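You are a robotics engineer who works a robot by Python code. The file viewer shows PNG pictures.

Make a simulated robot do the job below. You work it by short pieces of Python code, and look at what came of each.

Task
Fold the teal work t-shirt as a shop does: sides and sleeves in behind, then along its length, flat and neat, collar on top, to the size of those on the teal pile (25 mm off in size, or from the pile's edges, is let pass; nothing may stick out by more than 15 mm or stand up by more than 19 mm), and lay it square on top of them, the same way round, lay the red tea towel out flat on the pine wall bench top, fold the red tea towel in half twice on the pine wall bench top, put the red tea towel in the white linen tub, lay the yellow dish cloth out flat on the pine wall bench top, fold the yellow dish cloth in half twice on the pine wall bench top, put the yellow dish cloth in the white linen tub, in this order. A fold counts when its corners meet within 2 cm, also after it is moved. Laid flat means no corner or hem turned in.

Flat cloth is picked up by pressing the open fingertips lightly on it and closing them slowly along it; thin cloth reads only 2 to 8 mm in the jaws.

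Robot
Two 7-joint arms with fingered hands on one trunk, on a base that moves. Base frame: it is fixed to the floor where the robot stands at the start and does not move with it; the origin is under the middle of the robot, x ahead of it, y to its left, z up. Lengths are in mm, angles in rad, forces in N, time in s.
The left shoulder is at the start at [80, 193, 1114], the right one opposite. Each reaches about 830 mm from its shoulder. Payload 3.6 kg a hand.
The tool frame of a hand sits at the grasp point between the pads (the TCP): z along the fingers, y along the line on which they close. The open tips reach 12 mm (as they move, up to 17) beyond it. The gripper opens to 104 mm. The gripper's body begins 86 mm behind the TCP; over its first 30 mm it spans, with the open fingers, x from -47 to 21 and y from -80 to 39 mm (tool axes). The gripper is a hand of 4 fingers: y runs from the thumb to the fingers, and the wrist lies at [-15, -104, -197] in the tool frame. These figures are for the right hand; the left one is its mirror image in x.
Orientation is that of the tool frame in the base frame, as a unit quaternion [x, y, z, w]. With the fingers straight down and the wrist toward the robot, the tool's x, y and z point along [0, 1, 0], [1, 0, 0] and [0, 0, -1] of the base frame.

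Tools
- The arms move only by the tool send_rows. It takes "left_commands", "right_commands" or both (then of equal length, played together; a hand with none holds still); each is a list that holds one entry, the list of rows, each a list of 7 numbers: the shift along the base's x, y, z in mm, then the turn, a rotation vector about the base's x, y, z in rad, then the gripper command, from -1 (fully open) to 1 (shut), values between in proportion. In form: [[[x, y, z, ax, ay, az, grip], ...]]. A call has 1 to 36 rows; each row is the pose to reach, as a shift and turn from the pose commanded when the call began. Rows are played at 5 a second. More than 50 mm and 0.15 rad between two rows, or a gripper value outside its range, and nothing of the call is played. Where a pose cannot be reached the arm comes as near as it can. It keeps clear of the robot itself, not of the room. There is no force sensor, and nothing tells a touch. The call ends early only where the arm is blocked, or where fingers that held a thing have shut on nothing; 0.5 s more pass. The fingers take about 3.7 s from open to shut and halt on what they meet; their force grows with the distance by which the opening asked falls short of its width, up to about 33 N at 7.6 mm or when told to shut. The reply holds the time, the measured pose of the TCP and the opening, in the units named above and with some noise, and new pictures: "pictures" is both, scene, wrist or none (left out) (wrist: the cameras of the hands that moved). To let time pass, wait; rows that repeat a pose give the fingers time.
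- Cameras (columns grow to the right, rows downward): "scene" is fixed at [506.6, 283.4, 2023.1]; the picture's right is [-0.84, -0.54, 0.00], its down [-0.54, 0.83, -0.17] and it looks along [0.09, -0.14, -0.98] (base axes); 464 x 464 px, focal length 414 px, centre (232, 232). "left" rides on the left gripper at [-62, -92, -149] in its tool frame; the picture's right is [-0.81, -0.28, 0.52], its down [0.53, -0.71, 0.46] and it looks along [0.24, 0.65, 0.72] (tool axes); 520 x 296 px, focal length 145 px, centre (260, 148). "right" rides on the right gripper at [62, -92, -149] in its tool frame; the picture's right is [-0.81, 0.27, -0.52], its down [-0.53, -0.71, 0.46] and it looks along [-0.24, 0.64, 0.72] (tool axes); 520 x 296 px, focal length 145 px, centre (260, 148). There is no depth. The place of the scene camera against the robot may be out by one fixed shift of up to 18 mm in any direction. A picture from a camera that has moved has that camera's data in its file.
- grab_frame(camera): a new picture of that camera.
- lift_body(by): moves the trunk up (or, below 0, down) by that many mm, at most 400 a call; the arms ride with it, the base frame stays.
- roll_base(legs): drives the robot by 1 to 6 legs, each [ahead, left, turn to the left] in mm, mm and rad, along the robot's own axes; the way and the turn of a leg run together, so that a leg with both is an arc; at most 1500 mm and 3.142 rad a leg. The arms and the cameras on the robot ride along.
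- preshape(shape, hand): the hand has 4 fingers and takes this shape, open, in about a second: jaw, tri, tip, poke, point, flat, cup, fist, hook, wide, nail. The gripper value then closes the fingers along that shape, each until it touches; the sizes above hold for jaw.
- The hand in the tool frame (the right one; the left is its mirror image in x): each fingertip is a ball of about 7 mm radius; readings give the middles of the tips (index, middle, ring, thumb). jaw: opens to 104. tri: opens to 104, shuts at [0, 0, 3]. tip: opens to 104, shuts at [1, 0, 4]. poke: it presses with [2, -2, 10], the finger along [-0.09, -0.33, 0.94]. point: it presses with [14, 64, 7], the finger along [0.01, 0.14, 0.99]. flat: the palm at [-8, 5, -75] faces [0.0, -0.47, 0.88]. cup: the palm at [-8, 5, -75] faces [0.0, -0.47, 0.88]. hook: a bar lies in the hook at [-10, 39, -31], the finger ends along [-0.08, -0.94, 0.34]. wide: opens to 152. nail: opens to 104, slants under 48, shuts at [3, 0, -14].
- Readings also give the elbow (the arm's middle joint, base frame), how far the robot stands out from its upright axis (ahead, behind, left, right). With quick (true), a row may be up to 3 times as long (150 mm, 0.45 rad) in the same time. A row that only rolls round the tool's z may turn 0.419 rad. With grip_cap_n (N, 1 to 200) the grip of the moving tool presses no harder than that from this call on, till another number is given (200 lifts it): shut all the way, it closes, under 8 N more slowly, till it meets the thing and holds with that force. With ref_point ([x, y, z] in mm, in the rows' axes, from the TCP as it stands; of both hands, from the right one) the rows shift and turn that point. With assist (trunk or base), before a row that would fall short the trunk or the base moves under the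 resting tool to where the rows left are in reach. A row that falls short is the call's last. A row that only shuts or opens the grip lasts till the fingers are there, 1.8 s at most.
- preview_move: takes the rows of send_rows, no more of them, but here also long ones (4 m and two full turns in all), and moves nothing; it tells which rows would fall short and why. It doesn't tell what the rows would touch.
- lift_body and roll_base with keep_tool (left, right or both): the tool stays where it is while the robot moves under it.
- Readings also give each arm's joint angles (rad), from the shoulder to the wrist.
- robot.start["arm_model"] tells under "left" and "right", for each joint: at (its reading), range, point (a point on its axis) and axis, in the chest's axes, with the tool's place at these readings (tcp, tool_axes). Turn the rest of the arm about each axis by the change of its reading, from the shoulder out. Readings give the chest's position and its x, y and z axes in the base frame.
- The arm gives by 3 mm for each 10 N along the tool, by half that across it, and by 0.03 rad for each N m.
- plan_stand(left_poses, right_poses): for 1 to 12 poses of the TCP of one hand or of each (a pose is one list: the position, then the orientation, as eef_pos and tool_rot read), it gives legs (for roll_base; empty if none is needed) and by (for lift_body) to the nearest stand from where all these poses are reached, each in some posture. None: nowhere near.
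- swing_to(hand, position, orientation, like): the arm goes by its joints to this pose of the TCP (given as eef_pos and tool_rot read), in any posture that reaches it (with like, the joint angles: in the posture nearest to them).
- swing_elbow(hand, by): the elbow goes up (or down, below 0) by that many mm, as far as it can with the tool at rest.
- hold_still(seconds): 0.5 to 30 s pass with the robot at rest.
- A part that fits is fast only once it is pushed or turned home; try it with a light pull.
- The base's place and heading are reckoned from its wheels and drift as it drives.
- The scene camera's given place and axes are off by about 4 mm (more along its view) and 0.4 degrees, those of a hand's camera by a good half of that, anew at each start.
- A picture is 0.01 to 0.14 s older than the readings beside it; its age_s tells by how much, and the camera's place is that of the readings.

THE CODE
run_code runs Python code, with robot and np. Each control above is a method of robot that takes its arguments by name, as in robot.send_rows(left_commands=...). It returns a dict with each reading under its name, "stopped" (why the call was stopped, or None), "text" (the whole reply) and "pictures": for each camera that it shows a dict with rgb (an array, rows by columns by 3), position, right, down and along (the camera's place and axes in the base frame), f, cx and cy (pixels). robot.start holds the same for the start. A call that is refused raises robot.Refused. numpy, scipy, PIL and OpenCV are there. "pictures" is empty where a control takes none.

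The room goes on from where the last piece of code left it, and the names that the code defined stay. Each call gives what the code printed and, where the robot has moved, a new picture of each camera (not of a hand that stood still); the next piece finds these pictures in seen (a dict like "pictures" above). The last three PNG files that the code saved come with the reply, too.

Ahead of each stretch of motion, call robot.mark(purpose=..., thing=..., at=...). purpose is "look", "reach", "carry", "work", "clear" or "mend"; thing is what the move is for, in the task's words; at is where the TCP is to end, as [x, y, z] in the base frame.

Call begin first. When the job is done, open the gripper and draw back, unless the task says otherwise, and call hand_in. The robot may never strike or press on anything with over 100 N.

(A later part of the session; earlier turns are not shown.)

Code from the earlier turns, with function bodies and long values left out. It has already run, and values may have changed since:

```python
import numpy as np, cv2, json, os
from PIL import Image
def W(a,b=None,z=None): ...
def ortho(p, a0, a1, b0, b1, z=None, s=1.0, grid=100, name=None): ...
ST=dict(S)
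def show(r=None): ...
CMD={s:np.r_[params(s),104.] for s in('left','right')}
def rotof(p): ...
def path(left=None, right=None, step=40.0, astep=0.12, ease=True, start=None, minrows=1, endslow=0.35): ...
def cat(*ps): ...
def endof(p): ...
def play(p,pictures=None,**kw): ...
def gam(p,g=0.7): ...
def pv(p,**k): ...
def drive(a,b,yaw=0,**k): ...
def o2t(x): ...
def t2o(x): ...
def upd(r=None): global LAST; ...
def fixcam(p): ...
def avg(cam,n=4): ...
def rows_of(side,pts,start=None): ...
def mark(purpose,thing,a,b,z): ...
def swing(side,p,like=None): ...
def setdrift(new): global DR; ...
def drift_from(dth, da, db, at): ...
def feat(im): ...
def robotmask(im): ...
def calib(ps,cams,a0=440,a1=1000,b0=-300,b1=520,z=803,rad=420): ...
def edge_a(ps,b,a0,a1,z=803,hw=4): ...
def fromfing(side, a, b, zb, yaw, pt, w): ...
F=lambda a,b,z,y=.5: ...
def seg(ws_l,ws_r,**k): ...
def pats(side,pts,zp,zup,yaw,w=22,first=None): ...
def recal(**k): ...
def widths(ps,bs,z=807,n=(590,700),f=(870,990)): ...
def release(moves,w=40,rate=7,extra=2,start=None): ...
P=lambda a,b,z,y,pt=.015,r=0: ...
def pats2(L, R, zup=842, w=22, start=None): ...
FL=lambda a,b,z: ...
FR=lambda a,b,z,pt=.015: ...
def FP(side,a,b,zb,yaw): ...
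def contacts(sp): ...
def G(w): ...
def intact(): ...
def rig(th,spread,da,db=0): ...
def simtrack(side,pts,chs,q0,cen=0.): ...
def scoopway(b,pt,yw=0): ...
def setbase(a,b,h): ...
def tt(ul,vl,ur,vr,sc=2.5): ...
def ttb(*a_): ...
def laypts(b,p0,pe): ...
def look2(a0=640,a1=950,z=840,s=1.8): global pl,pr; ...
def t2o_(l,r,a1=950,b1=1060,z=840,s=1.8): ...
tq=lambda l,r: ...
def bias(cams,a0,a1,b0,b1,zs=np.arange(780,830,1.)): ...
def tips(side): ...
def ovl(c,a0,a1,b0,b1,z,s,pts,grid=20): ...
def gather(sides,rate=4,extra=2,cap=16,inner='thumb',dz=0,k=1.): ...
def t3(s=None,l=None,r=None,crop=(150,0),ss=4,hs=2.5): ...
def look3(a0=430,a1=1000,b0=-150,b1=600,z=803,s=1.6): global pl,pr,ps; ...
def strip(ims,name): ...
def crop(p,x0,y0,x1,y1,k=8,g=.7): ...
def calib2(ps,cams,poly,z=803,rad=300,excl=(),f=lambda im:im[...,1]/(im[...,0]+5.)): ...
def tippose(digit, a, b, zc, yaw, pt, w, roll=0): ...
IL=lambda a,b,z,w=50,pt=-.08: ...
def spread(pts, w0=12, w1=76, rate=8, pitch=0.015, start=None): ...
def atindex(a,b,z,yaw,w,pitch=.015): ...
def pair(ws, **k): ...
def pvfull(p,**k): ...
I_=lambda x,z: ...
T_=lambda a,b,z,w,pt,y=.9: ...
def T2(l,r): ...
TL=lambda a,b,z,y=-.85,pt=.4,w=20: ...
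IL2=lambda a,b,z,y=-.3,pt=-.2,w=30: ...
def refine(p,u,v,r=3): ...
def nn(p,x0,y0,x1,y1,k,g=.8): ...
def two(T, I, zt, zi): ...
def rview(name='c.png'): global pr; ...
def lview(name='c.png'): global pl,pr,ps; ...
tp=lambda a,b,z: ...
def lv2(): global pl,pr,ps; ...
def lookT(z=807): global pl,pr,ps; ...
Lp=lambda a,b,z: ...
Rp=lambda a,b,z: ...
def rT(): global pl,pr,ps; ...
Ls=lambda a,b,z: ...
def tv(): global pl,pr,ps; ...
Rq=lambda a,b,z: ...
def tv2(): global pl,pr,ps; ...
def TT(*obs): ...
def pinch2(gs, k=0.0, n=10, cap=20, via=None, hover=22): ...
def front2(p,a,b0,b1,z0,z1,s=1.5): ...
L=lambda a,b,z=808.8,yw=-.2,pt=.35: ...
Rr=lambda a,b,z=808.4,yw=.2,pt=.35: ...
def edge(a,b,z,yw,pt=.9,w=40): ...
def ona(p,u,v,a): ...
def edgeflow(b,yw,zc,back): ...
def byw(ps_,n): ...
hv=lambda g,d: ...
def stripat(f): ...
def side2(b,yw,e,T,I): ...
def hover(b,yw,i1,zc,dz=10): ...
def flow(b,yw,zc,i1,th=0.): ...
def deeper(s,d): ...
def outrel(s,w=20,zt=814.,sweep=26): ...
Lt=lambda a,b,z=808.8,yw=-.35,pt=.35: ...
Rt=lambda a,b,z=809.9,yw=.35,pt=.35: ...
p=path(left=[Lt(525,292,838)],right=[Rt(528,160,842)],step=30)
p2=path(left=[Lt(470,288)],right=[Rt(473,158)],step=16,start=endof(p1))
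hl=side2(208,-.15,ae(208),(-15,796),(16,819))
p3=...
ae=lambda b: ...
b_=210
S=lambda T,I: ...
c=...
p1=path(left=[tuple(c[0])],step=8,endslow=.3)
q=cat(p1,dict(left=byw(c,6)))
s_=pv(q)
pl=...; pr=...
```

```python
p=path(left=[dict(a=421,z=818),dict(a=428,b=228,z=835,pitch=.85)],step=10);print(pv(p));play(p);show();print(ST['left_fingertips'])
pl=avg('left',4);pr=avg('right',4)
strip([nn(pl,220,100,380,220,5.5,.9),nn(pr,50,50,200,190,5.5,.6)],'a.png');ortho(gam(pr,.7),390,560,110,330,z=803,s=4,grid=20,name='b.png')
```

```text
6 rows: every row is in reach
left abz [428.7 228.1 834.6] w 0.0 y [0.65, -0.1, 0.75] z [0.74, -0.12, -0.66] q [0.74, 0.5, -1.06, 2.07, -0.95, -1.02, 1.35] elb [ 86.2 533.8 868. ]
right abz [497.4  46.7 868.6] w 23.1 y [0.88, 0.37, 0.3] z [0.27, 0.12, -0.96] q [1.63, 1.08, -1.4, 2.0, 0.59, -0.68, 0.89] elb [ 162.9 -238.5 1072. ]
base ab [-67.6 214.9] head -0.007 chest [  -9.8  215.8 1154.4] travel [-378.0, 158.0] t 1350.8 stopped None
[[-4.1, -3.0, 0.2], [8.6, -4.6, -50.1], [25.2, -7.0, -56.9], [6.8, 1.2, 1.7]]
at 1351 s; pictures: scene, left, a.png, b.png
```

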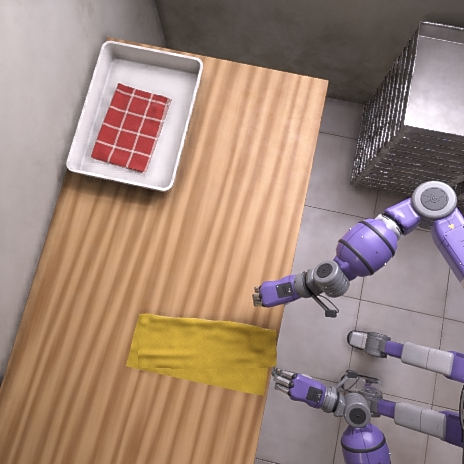

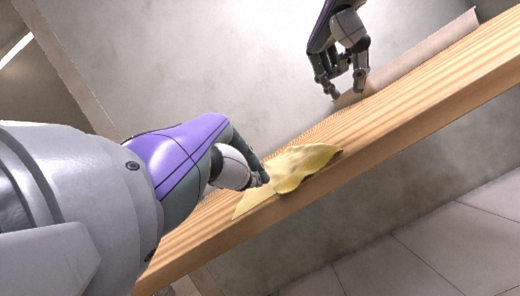

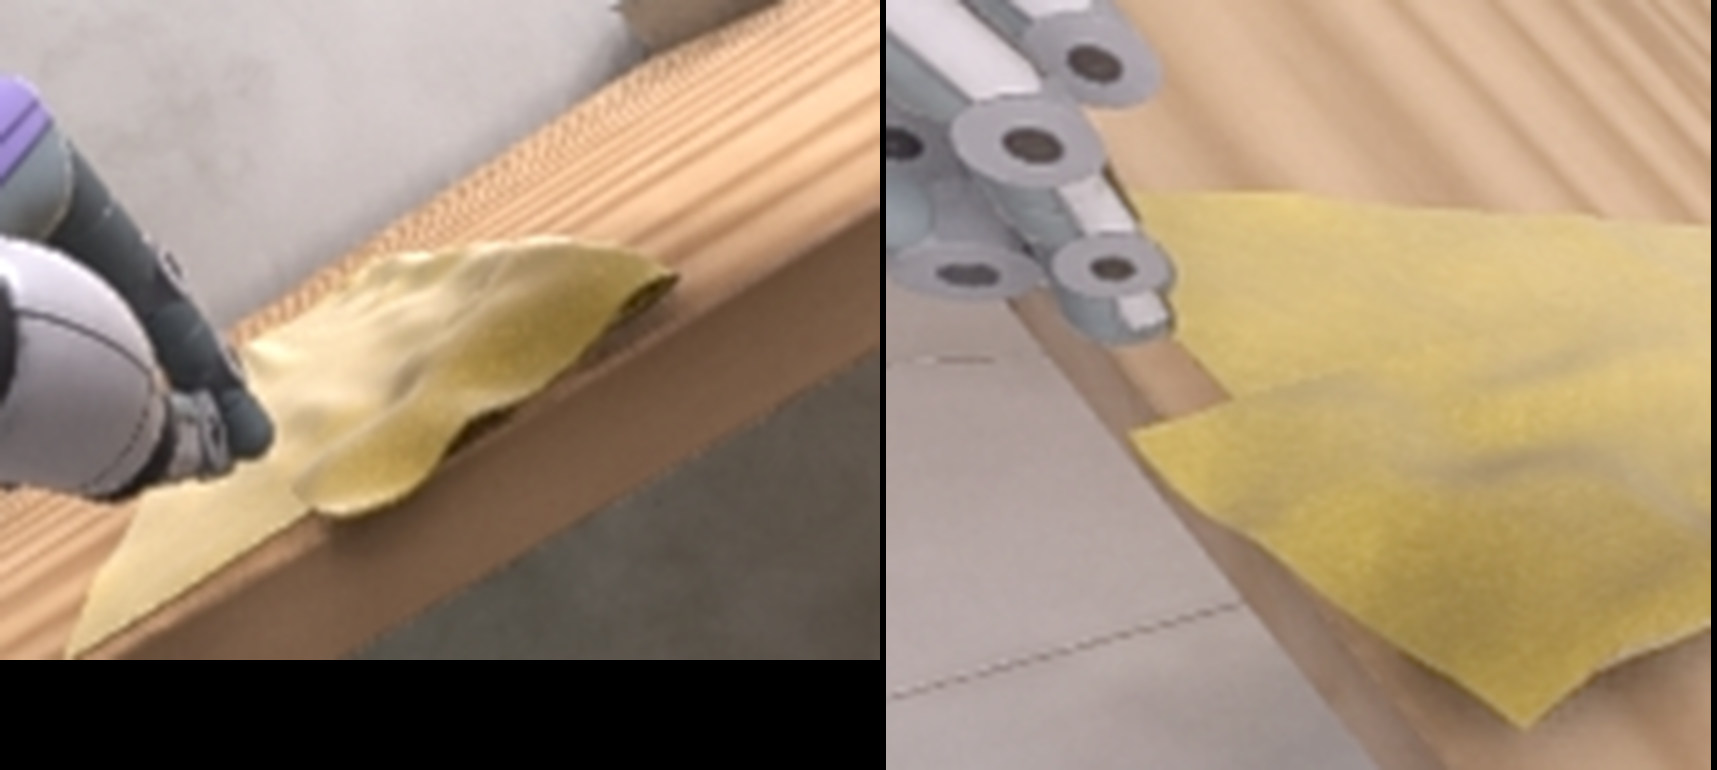

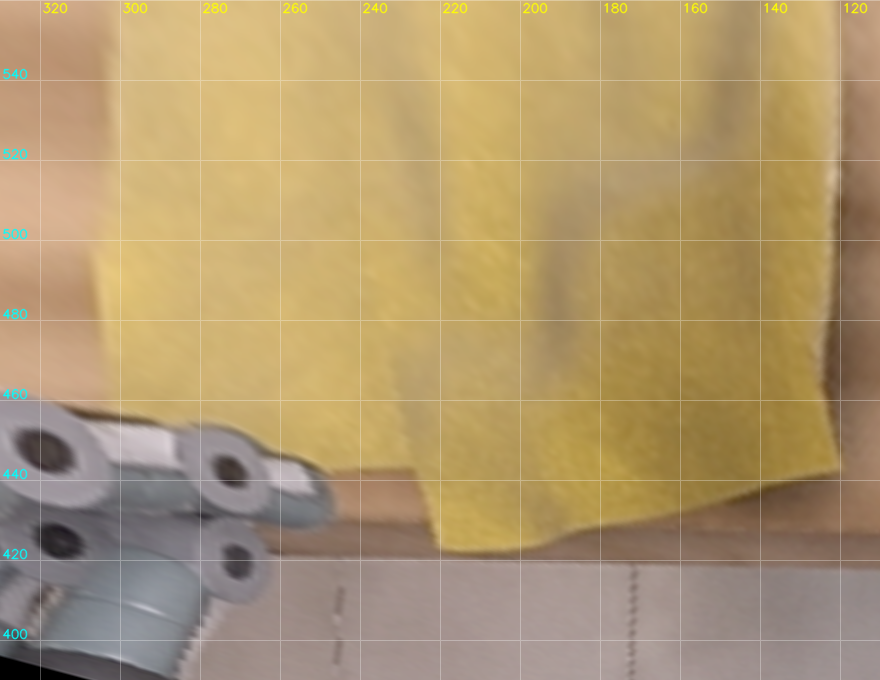

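```python
b_=208
a_=[S((-22,806),(8,828)),S((-17,786),(17,817)),S((-10.5,784),(19,809.3))]
c=np.array([S((-10.5,784),(19,809.3)),S((-9.5,786),(12,809.3)),S((-9.5,788),(5,809.3)),S((-10.5,792),(0,811)),S((-11.5,796),(-2.5,811.5)),S((-11.5,799.5),(-3.5,811))]);c[-1,6]=0;print(np.round(c,2))
p1=path(left=a_,step=10,endslow=.3)
q=cat(p1,dict(left=byw(c,7)));s_=pv(q);print(s_)
if 'every row' in s_:
    play(q,grip_cap_n=20);show();print(ST['left_fingertips'],tips('left'))
    pl=avg('left',4);pr=avg('right',4)
    strip([nn(pl,220,100,380,220,5.5,.9),nn(pr,70,80,200,190,6.5,.6)],'a.png');ortho(gam(pr,.7),390,560,110,330,z=803,s=4,grid=20,name='b.png')
```

```text
[[432.1 210.5 799.5  -0.1   0.7   0.   25.1]
 [428.8 209.9 800.3  -0.1   0.8   0.   17.9]
 [424.9 209.4 801.   -0.1   1.    0.   11.9]
 [421.7 209.2 803.6  -0.1   1.1   0.    7.8]
 [419.9 209.1 805.9  -0.1   1.1   0.    4. ]
 [419.6 209.  807.5  -0.1   1.    0.    0. ]]
16 rows: every row is in reach
left abz [420.2 209.3 807.3] w 4.4 y [0.52, -0.08, 0.85] z [0.84, -0.13, -0.52] q [0.69, 0.43, -1.12, 1.86, -1.36, -0.99, 1.66] elb [ 71.7 513.9 856. ]
right abz [497.5  46.7 868.6] w 23.1 y [0.88, 0.37, 0.3] z [0.27, 0.12, -0.96] q [1.63, 1.08, -1.4, 2.0, 0.59, -0.69, 0.89] elb [ 162.9 -238.5 1071. ]
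base ab [-67.6 214.9] head -0.007 chest [  -9.6  215.7 1153.8] travel [-378.0, 158.0] t 1354.5 stopped None
[[-2.4, 4.7, 2.2], [8.9, -2.8, -53.1], [25.1, -6.6, -61.1], [-1.5, -8.0, 3.2]] [[424.1, 206.3, 810.1], [418.5, 208.0, 798.8]]
at 1355 s; pictures: scene, left, a.png, b.png
```

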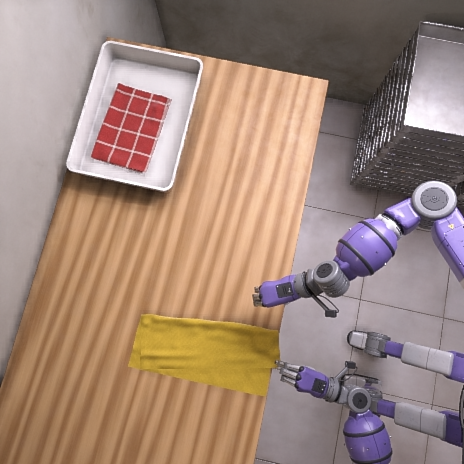

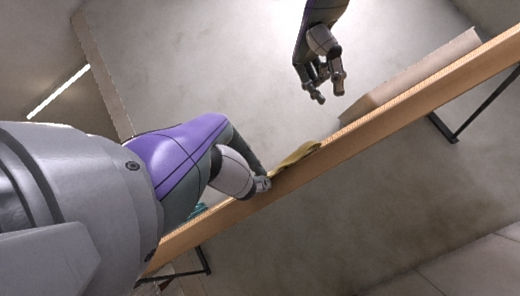

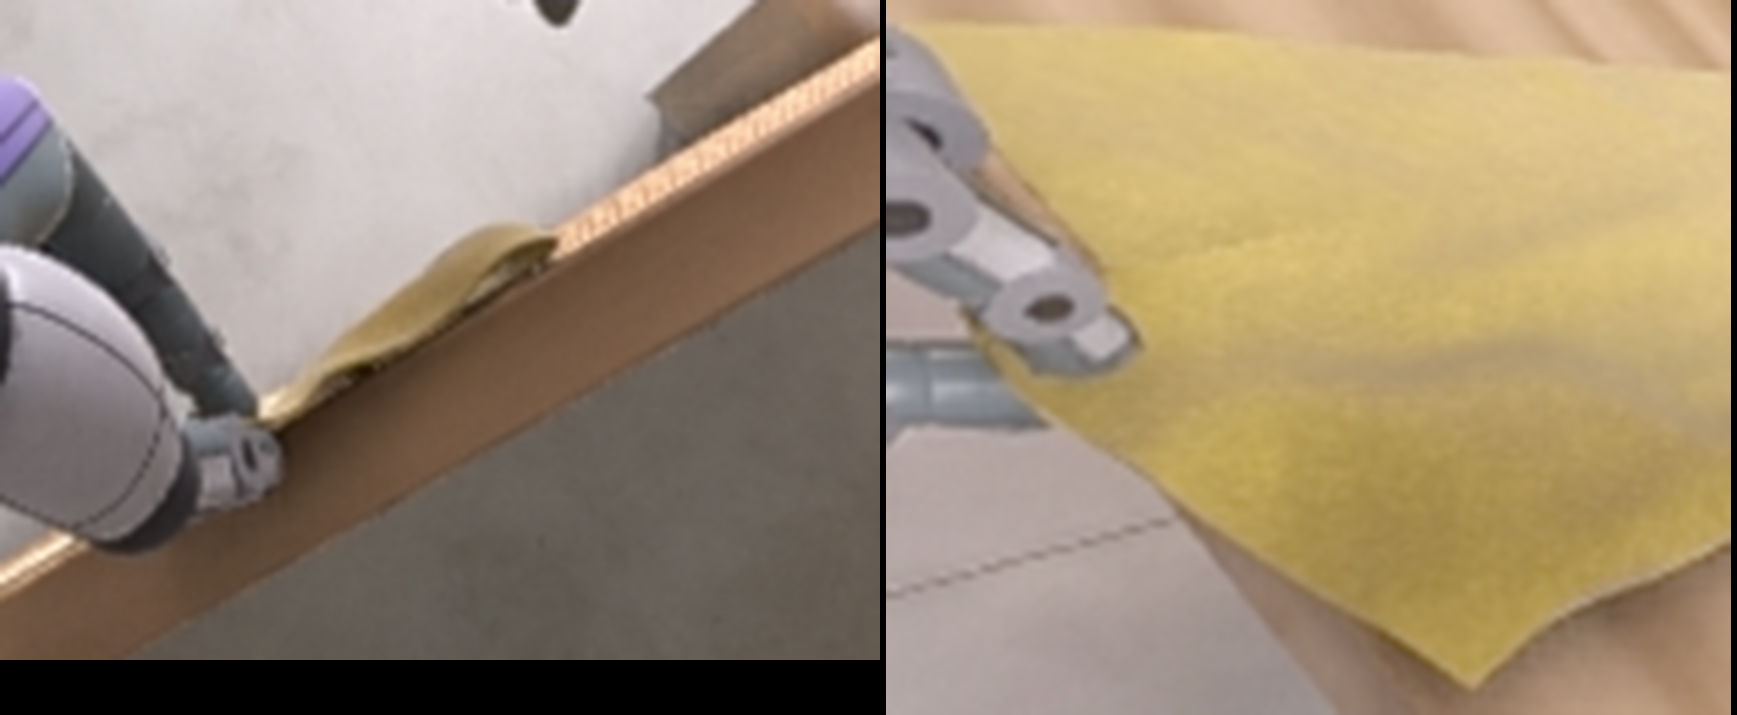

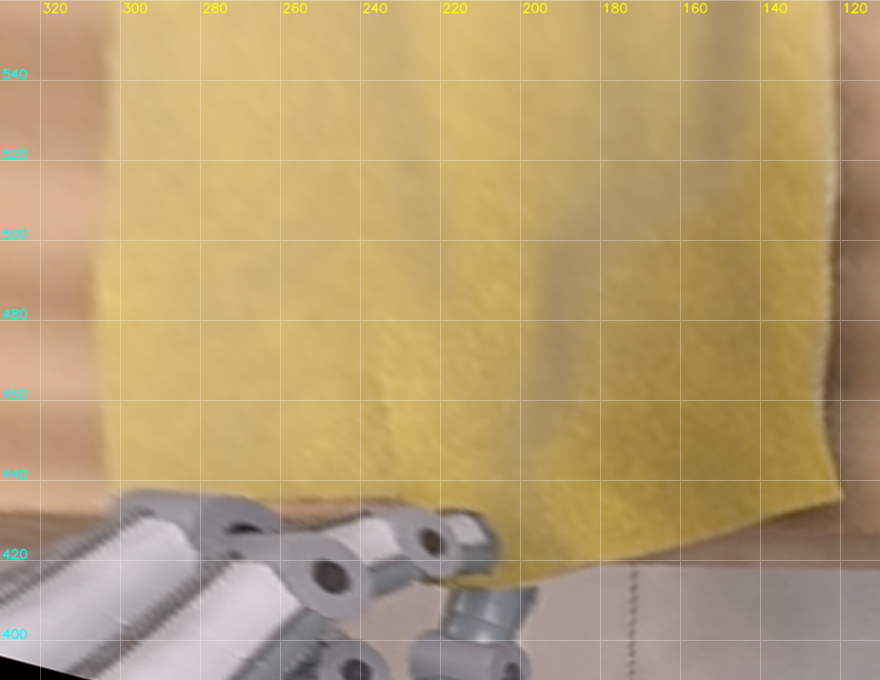

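```python
import inspect
show()
print(CMD)
```

```text
left abz [420.2 209.3 807.3] w 4.4 y [0.52, -0.08, 0.85] z [0.84, -0.13, -0.52] q [0.69, 0.43, -1.12, 1.86, -1.36, -0.99, 1.66] elb [ 71.7 513.9 856. ]
right abz [497.5  46.7 868.6] w 23.1 y [0.88, 0.37, 0.3] z [0.27, 0.12, -0.96] q [1.63, 1.08, -1.4, 2.0, 0.59, -0.69, 0.89] elb [ 162.9 -238.5 1071. ]
base ab [-67.6 214.9] head -0.007 chest [  -9.6  215.7 1153.8] travel [-378.0, 158.0] t 1354.5 stopped None
{'left': array([419.6, 209. , 807.5,  -0.1,   1. ,   0. ,   0. ]), 'right': array([496.6,  47. , 868.5,   0.4,   0.3,   0. ,  24. ])}
at 1355 s; pictures: none, as the robot has not moved
```

```python
ps=avg('scene',6);pl=avg('left',3);pr=avg('right',3)
ortho(ps,380,880,50,400,803,1.8,50,'s.png')
strip([gam(pl['rgb']),gam(pr['rgb'])],'h.png') if False else None
Image.fromarray(cv2.resize(np.vstack([pl['rgb'],pr['rgb']]),None,fx=2,fy=2,interpolation=cv2.INTER_CUBIC)).save('h.png')
print(tips('left'))
```

```text
[[424.1, 206.3, 810.1], [418.5, 208.0, 798.8]]
at 1355 s; pictures: s.png, h.png
```

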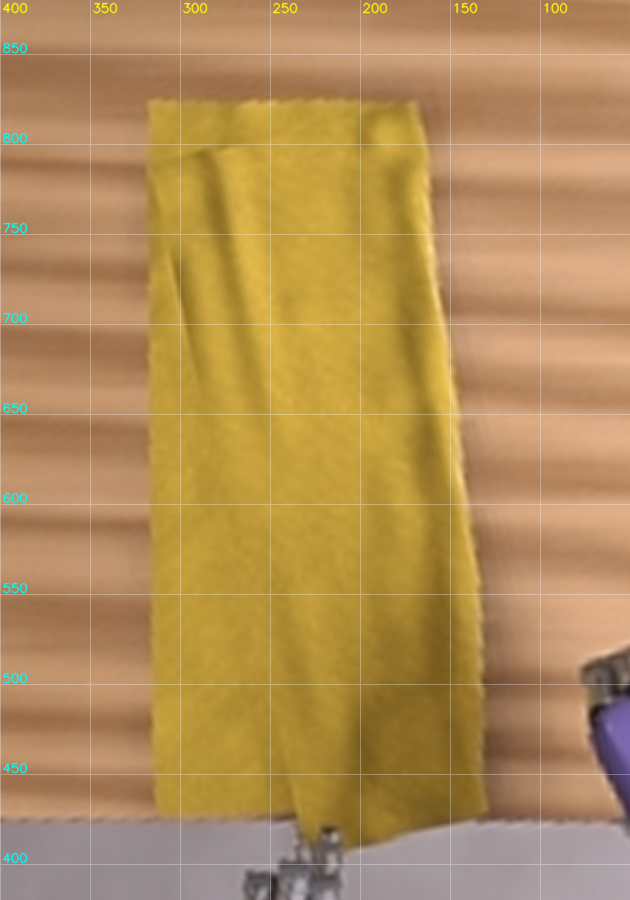

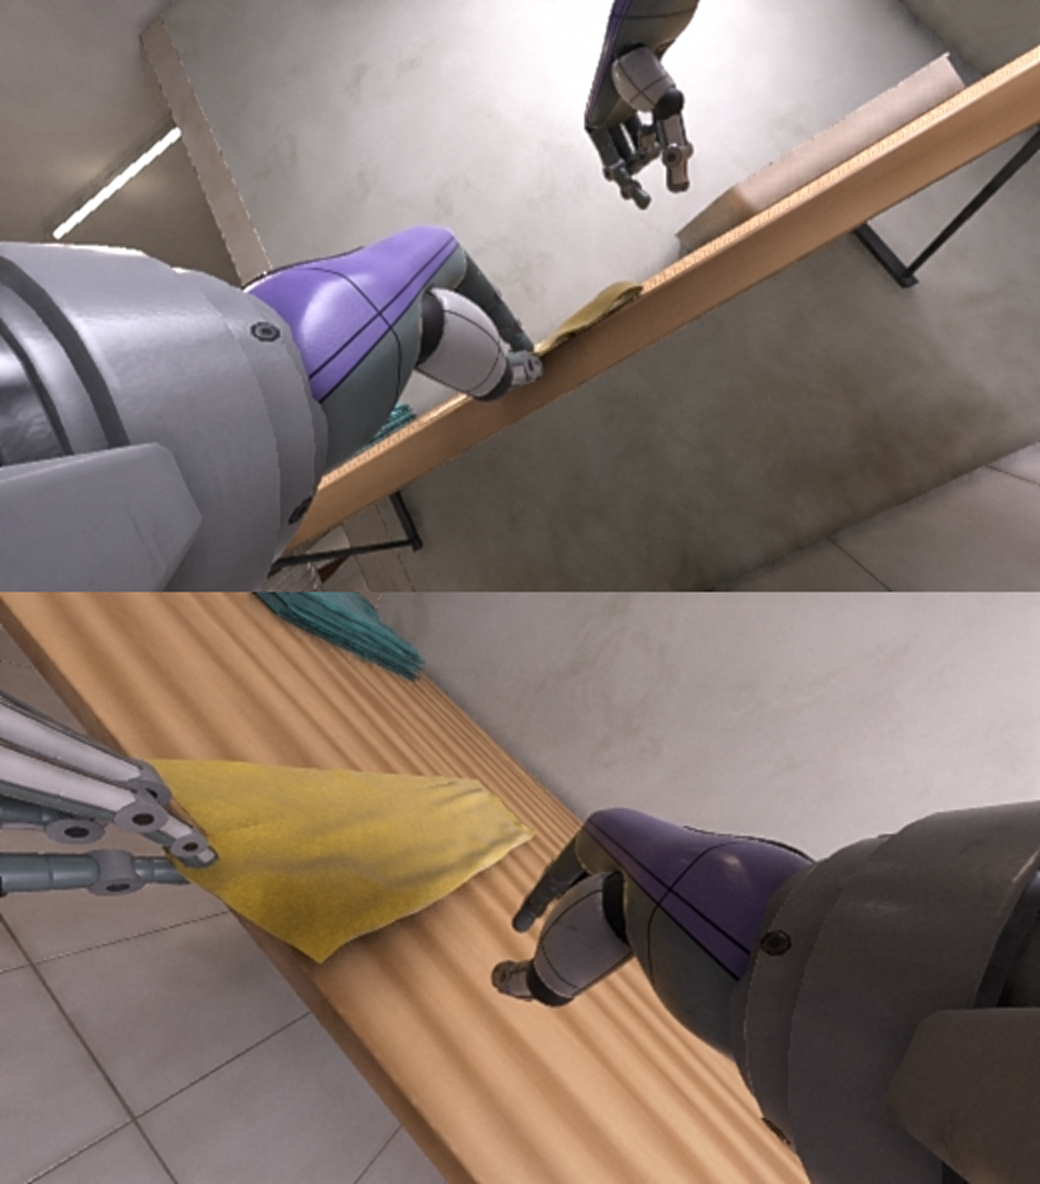

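```python
mark('work','yellow dish cloth',440,290,819)
p=path(left=[(418,214,820,-.17,.95,0,0),(427,250,829,-.28,.7,0,0),(440,289,820,-.38,.5,0,0)],step=14,astep=.08)
print(pv(p));play(p);show()
ps=avg('scene',6);pl=avg('left',3);pr=avg('right',3)
ortho(ps,380,880,50,400,803,1.8,50,'s.png')
Image.fromarray(cv2.resize(np.vstack([pl['rgb'],pr['rgb']]),None,fx=2,fy=2,interpolation=cv2.INTER_CUBIC)).save('h.png')
print(tips('left'))
```

```text
10 rows: every row is in reach
left abz [440.8 289.  819.8] w 4.2 y [0.81, -0.33, 0.48] z [0.44, -0.18, -0.88] q [1.0, 0.84, -1.05, 2.16, -0.12, -0.85, 1.09] elb [127.2 623.4 950. ]
right abz [497.6  46.8 868.5] w 23.1 y [0.88, 0.37, 0.3] z [0.27, 0.12, -0.96] q [1.63, 1.08, -1.4, 2.0, 0.59, -0.68, 0.89] elb [ 162.9 -238.5 1072. ]
base ab [-67.6 214.9] head -0.007 chest [  -9.7  215.8 1154.6] travel [-378.0, 158.0] t 1357.1 stopped None
[[443.7, 285.5, 820.8], [438.2, 292.2, 816.9]]
at 1357 s; pictures: scene, left, s.png, h.png
```

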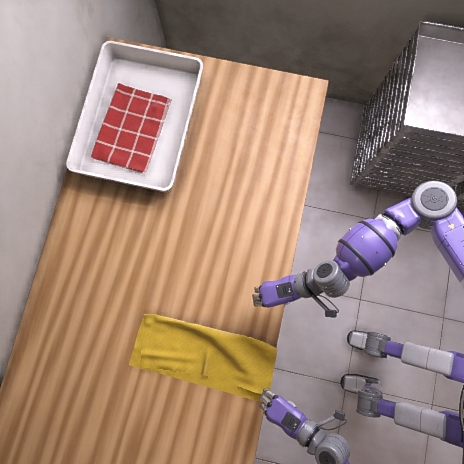

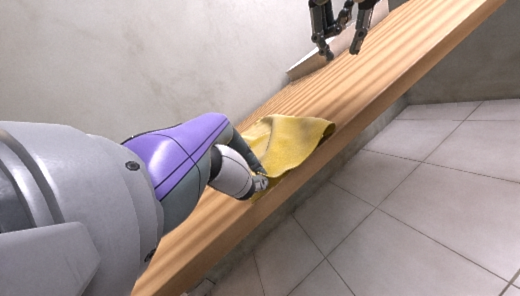

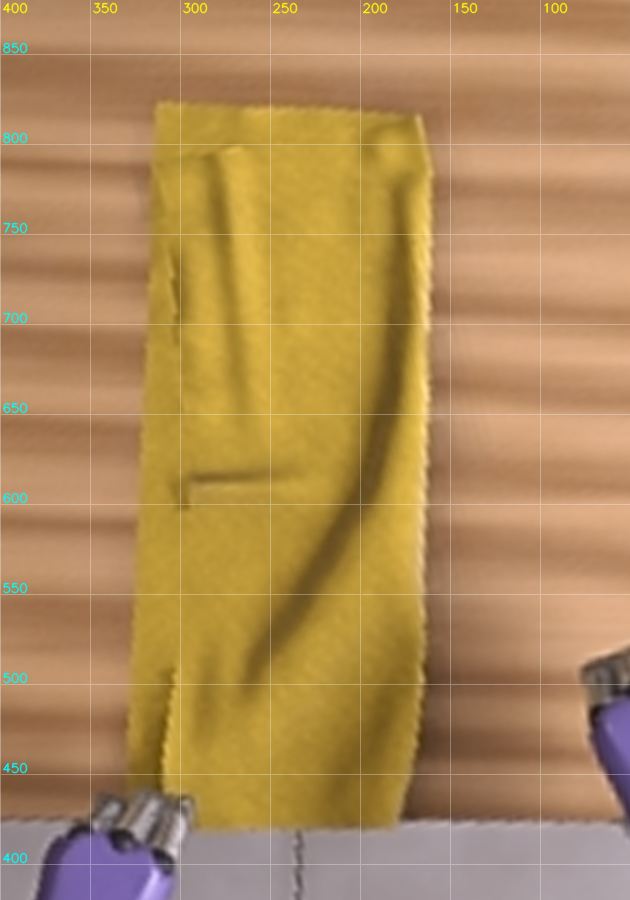

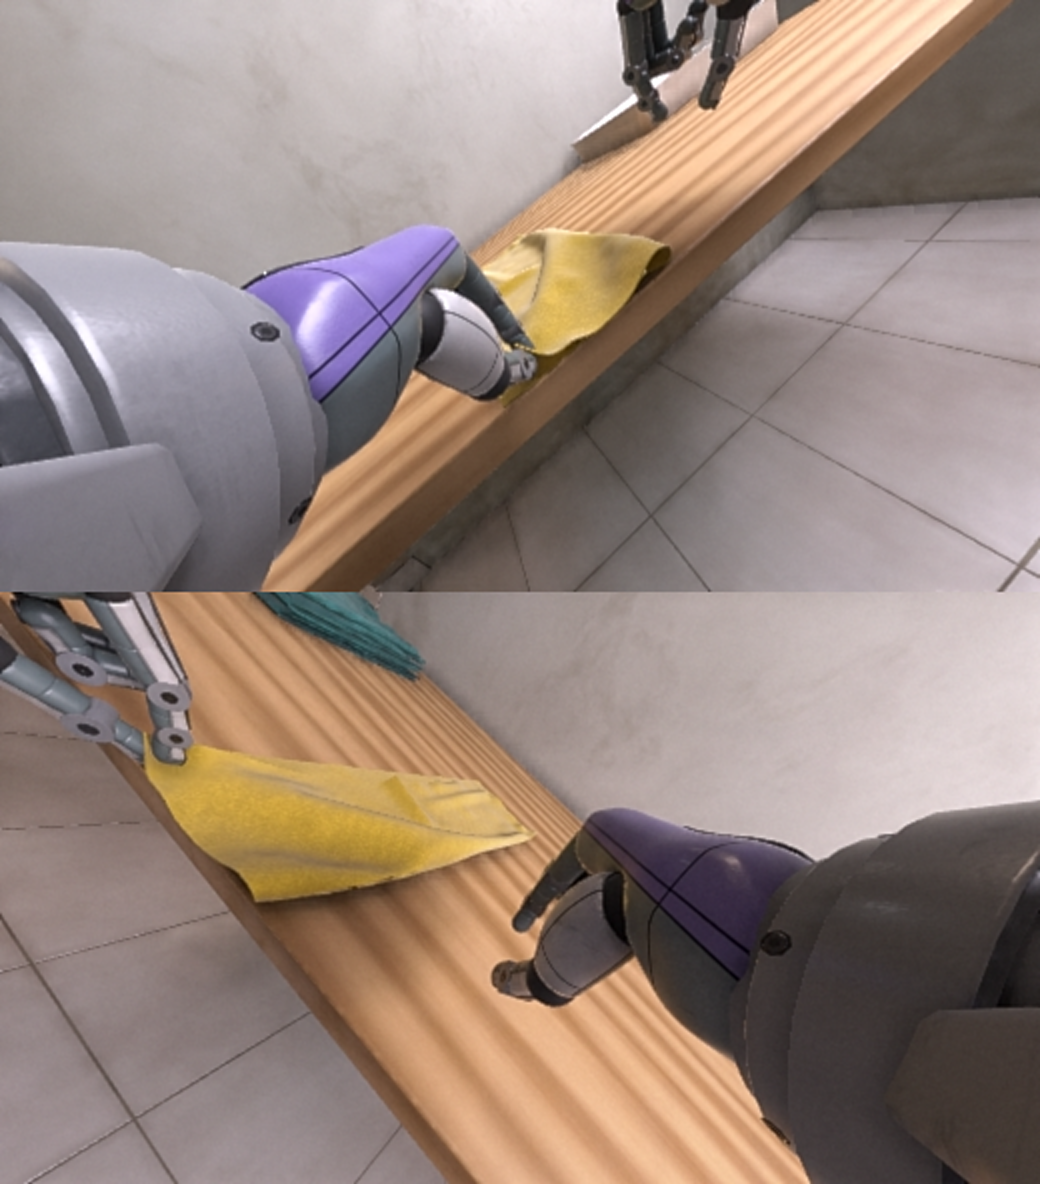

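```python
def poseq(p):
    p=np.array(p,float);return [*t2o(W(*p[:3])),*rotof(p).as_quat()]
try:
    r=robot.plan_stand(left_poses=[poseq((438,310,813,-.38,.47,0,0))],right_poses=[poseq(Rt(765,280,809.9,.4,.45)),poseq(Rt(800,285,809.9,.4,.45))])
    print(r['text'])
except Exception as ex: print(ex)
print(Rt(765,280,809.9,.4,.45))
ortho(pl,400,700,130,360,804,2.6,50,'l.png')
ortho(pr,400,860,130,360,805,2,50,'r.png')
```

```text
legs: [[225.0, 150.0, 0.0]]
by: 0.0
(np.float64(780.2167606476821), np.float64(286.4335432130017), np.float64(820.9900729085787), np.float64(0.4), np.float64(0.45), np.float64(0.0), np.float64(24.0))
at 1357 s; pictures: scene, l.png, r.png
```

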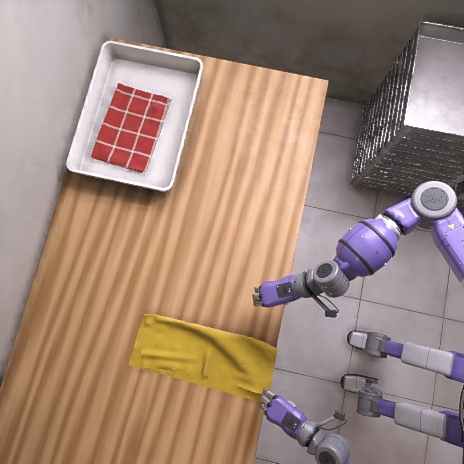

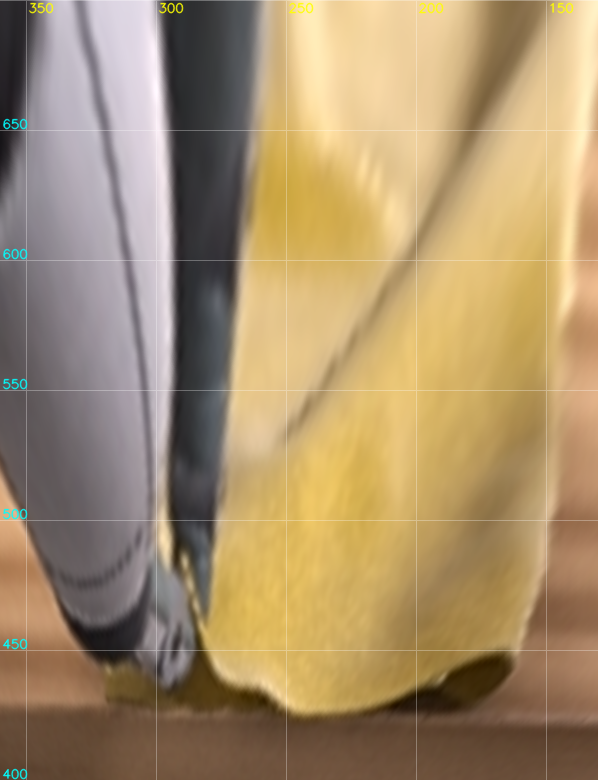

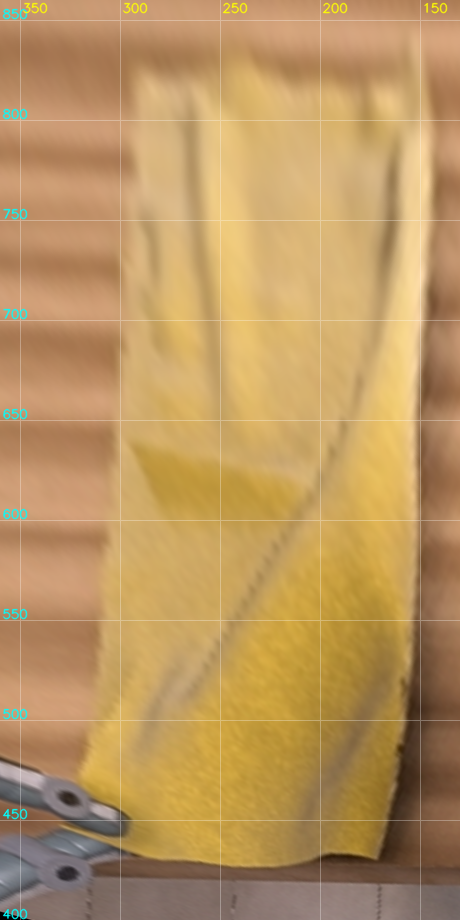

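```python
mark('work','yellow dish cloth',438,311,817)
p=path(left=[(439,303,820,-.42,.48,0,0),(438,311,816.5,-.42,.47,0,0)],step=9,astep=.08)
print(pv(p));play(p);show()
ps=avg('scene',6);pl=avg('left',3);pr=avg('right',3)
ortho(ps,380,880,50,400,803,1.8,50,'s.png')
ortho(pl,400,600,130,360,803,3.5,50,'l.png')
Image.fromarray(cv2.resize(np.vstack([pl['rgb'][90:240,180:380],pr['rgb'][30:180,30:230]]),None,fx=4,fy=4,interpolation=cv2.INTER_CUBIC)).save('h.png')
print(tips('left'))
```

```text
5 rows: every row is in reach
left abz [438.8 311.2 816.6] w 4.2 y [0.81, -0.37, 0.46] z [0.42, -0.19, -0.89] q [1.02, 0.92, -1.04, 2.15, -0.04, -0.76, 1.07] elb [120.6 641.7 969. ]
right abz [497.5  46.8 868.7] w 23.1 y [0.88, 0.37, 0.3] z [0.27, 0.12, -0.96] q [1.63, 1.08, -1.4, 2.0, 0.59, -0.68, 0.89] elb [ 162.9 -238.5 1072. ]
base ab [-67.6 214.9] head -0.007 chest [  -9.8  215.8 1154.6] travel [-378.0, 158.0] t 1358.5 stopped None
[[441.5, 307.7, 817.5], [436.2, 314.6, 813.8]]
at 1359 s; pictures: scene, left, s.png, l.png, h.png
```

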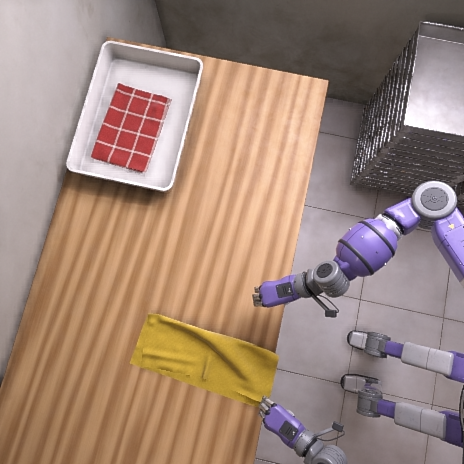

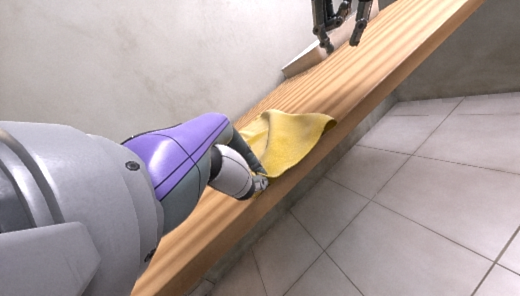

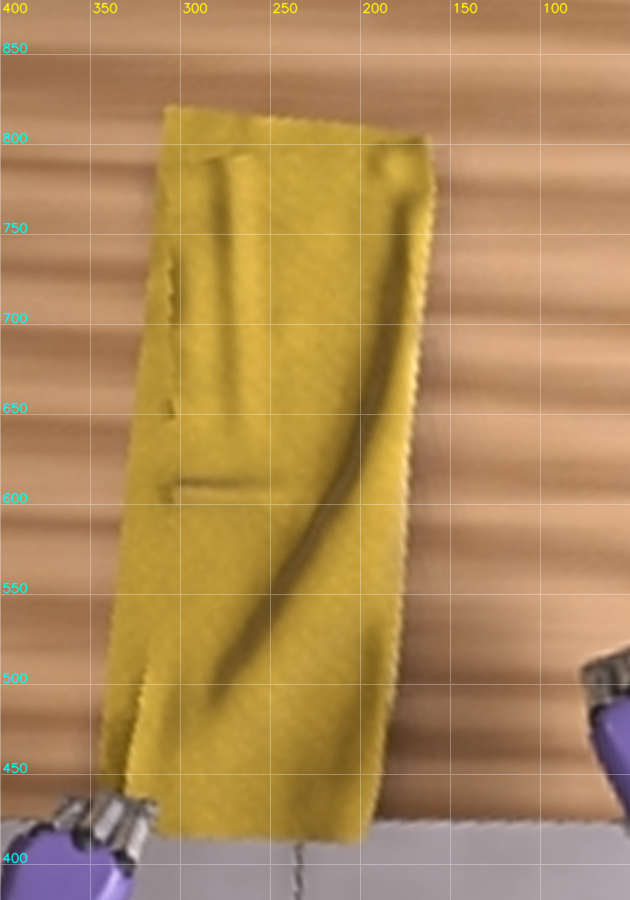

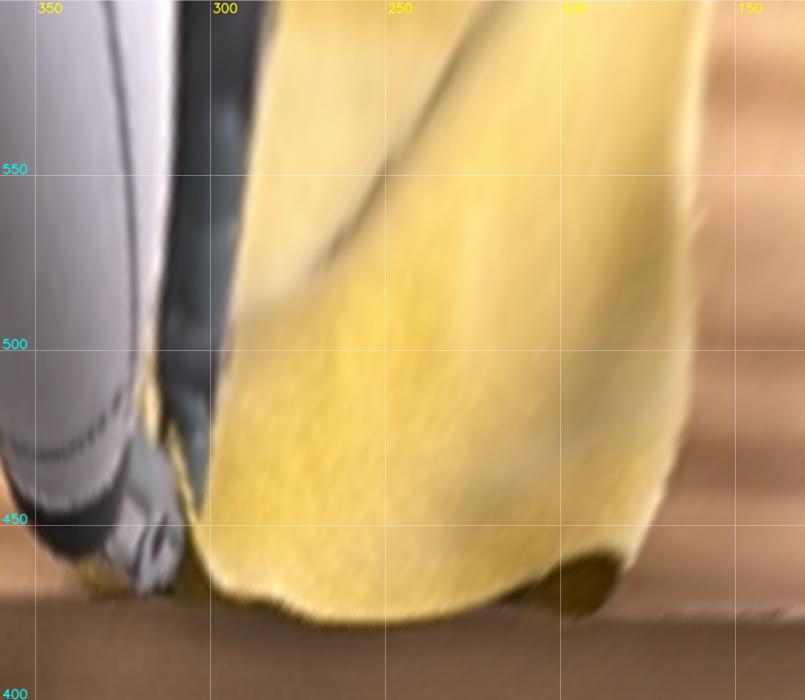

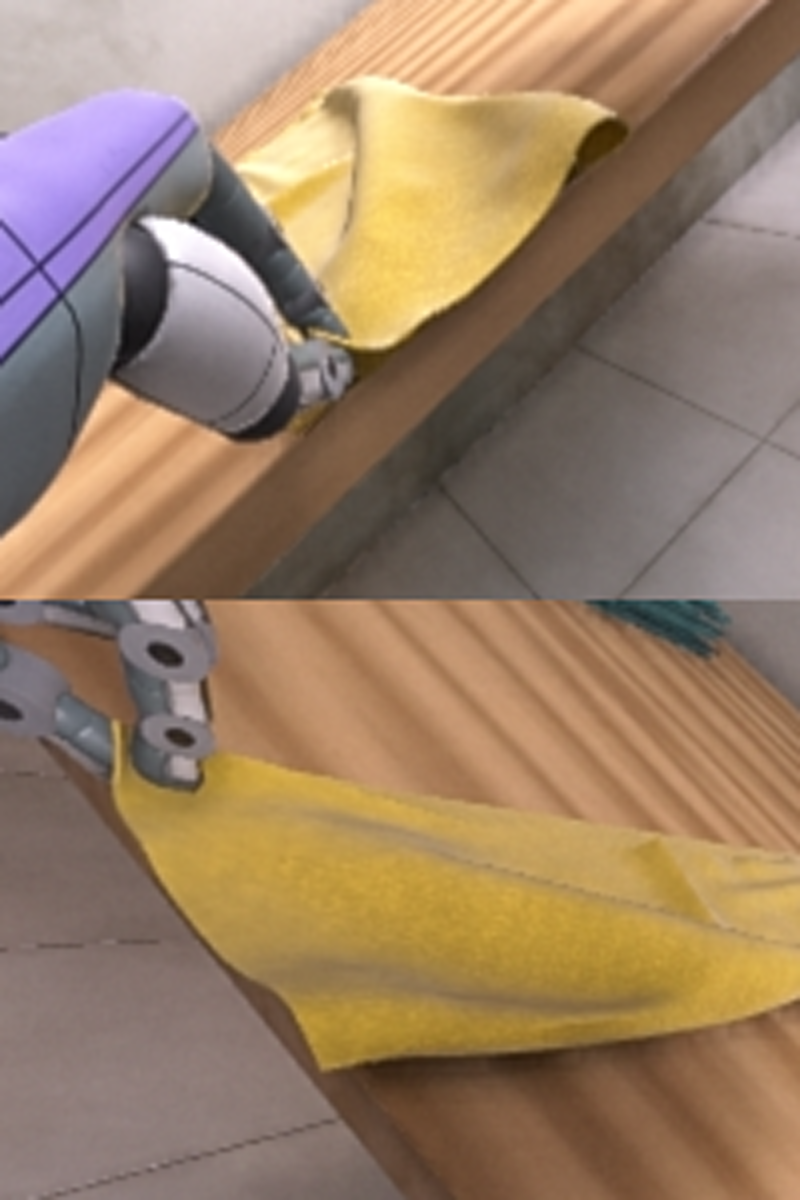

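```python
b0=np.array([-67.6,214.9])
def sh(g,base): 
    g=np.array(g,float);g[:2]-=np.array(base)-b0;return tuple(g)
for base in ((45,250),(60,300),(80,330),(60,350)):
    p=path(left=[sh((438,311,816.5,-.42,.47,0,0),base)]*3,right=[sh(Rt(740,270,840,.55,.5),base),sh(Rt(760,285,809.9,.55,.5),base),sh(Rt(795,285,809.9,.55,.5),base)])
    print(base,pv(p))
```

```text
(45, 250) 10 rows: every row is in reach
(60, 300) 9 rows: every row is in reach
(80, 330) 9 rows: every row is in reach
(60, 350) 9 rows: every row is in reach
at 1359 s; pictures: scene
```

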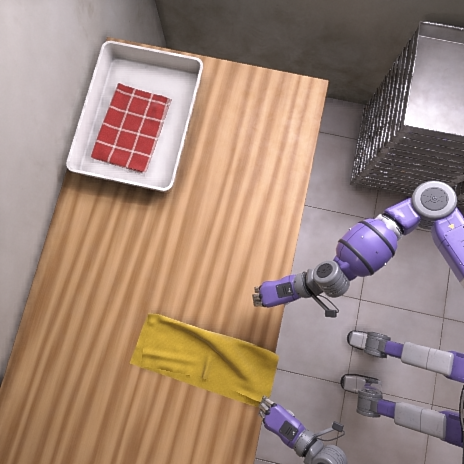

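```python
mark('reach','yellow dish cloth',*Rt(752,280,809.9,.5,.48)[:3])
drive(50,262,keep_tool='left');show()
lp=tippose('thumb',441,318,808.6,-.42,.47,0)
p=path(left=[hv(lp,4),lp],right=[Rt(720,240,850,.5,.45),Rt(750,279,822,.5,.48)],step=35)
print(pv(p));play(p);show()
ps=avg('scene',6);pl=avg('left',3);pr=avg('right',3)
ortho(ps,380,880,50,400,803,1.8,50,'s.png')
ortho(pr,560,860,130,360,804,3.2,50,'r.png')
Image.fromarray(cv2.resize(np.vstack([pl['rgb'],pr['rgb']]),None,fx=2,fy=2,interpolation=cv2.INTER_CUBIC)).save('h.png')
print(tips('left'),tips('right'))
```

```text
left abz [440.8 307.8 816.6] w 4.2 y [0.81, -0.36, 0.46] z [0.42, -0.19, -0.89] q [0.76, 0.85, -1.12, 2.45, -0.38, -1.05, 1.1] elb [193.6 672.2 928. ]
right abz [616.7  93.8 868.9] w 23.1 y [0.88, 0.37, 0.3] z [0.27, 0.12, -0.96] q [1.63, 1.08, -1.4, 2.0, 0.59, -0.69, 0.89] elb [ 283.4 -192.4 1071. ]
base ab [ 51.7 263. ] head -0.004 chest [ 108.9  261.8 1154. ] travel [-377.0, 159.0] t 1361.7 stopped None
9 rows: every row is in reach
left abz [446.8 315.6 814.6] w 4.2 y [0.81, -0.36, 0.46] z [0.41, -0.19, -0.89] q [0.76, 0.88, -1.1, 2.44, -0.36, -1.02, 1.11] elb [193.  677.6 935. ]
right abz [764.  286.7 833.1] w 23.1 y [0.78, 0.43, 0.46] z [0.4, 0.22, -0.89] q [1.62, 0.33, -1.37, 1.18, 0.4, -0.45, 0.83] elb [ 400.2   -5.8 1011. ]
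base ab [ 51.8 263. ] head -0.004 chest [ 109.5  261.8 1154. ] travel [-377.0, 159.0] t 1364.1 stopped None
[[449.6, 312.1, 815.5], [444.3, 319.0, 811.8]] [[779.3, 296.5, 837.9], [750.4, 278.8, 821.5]]
at 1364 s; pictures: scene, right, left, s.png, r.png, h.png
```

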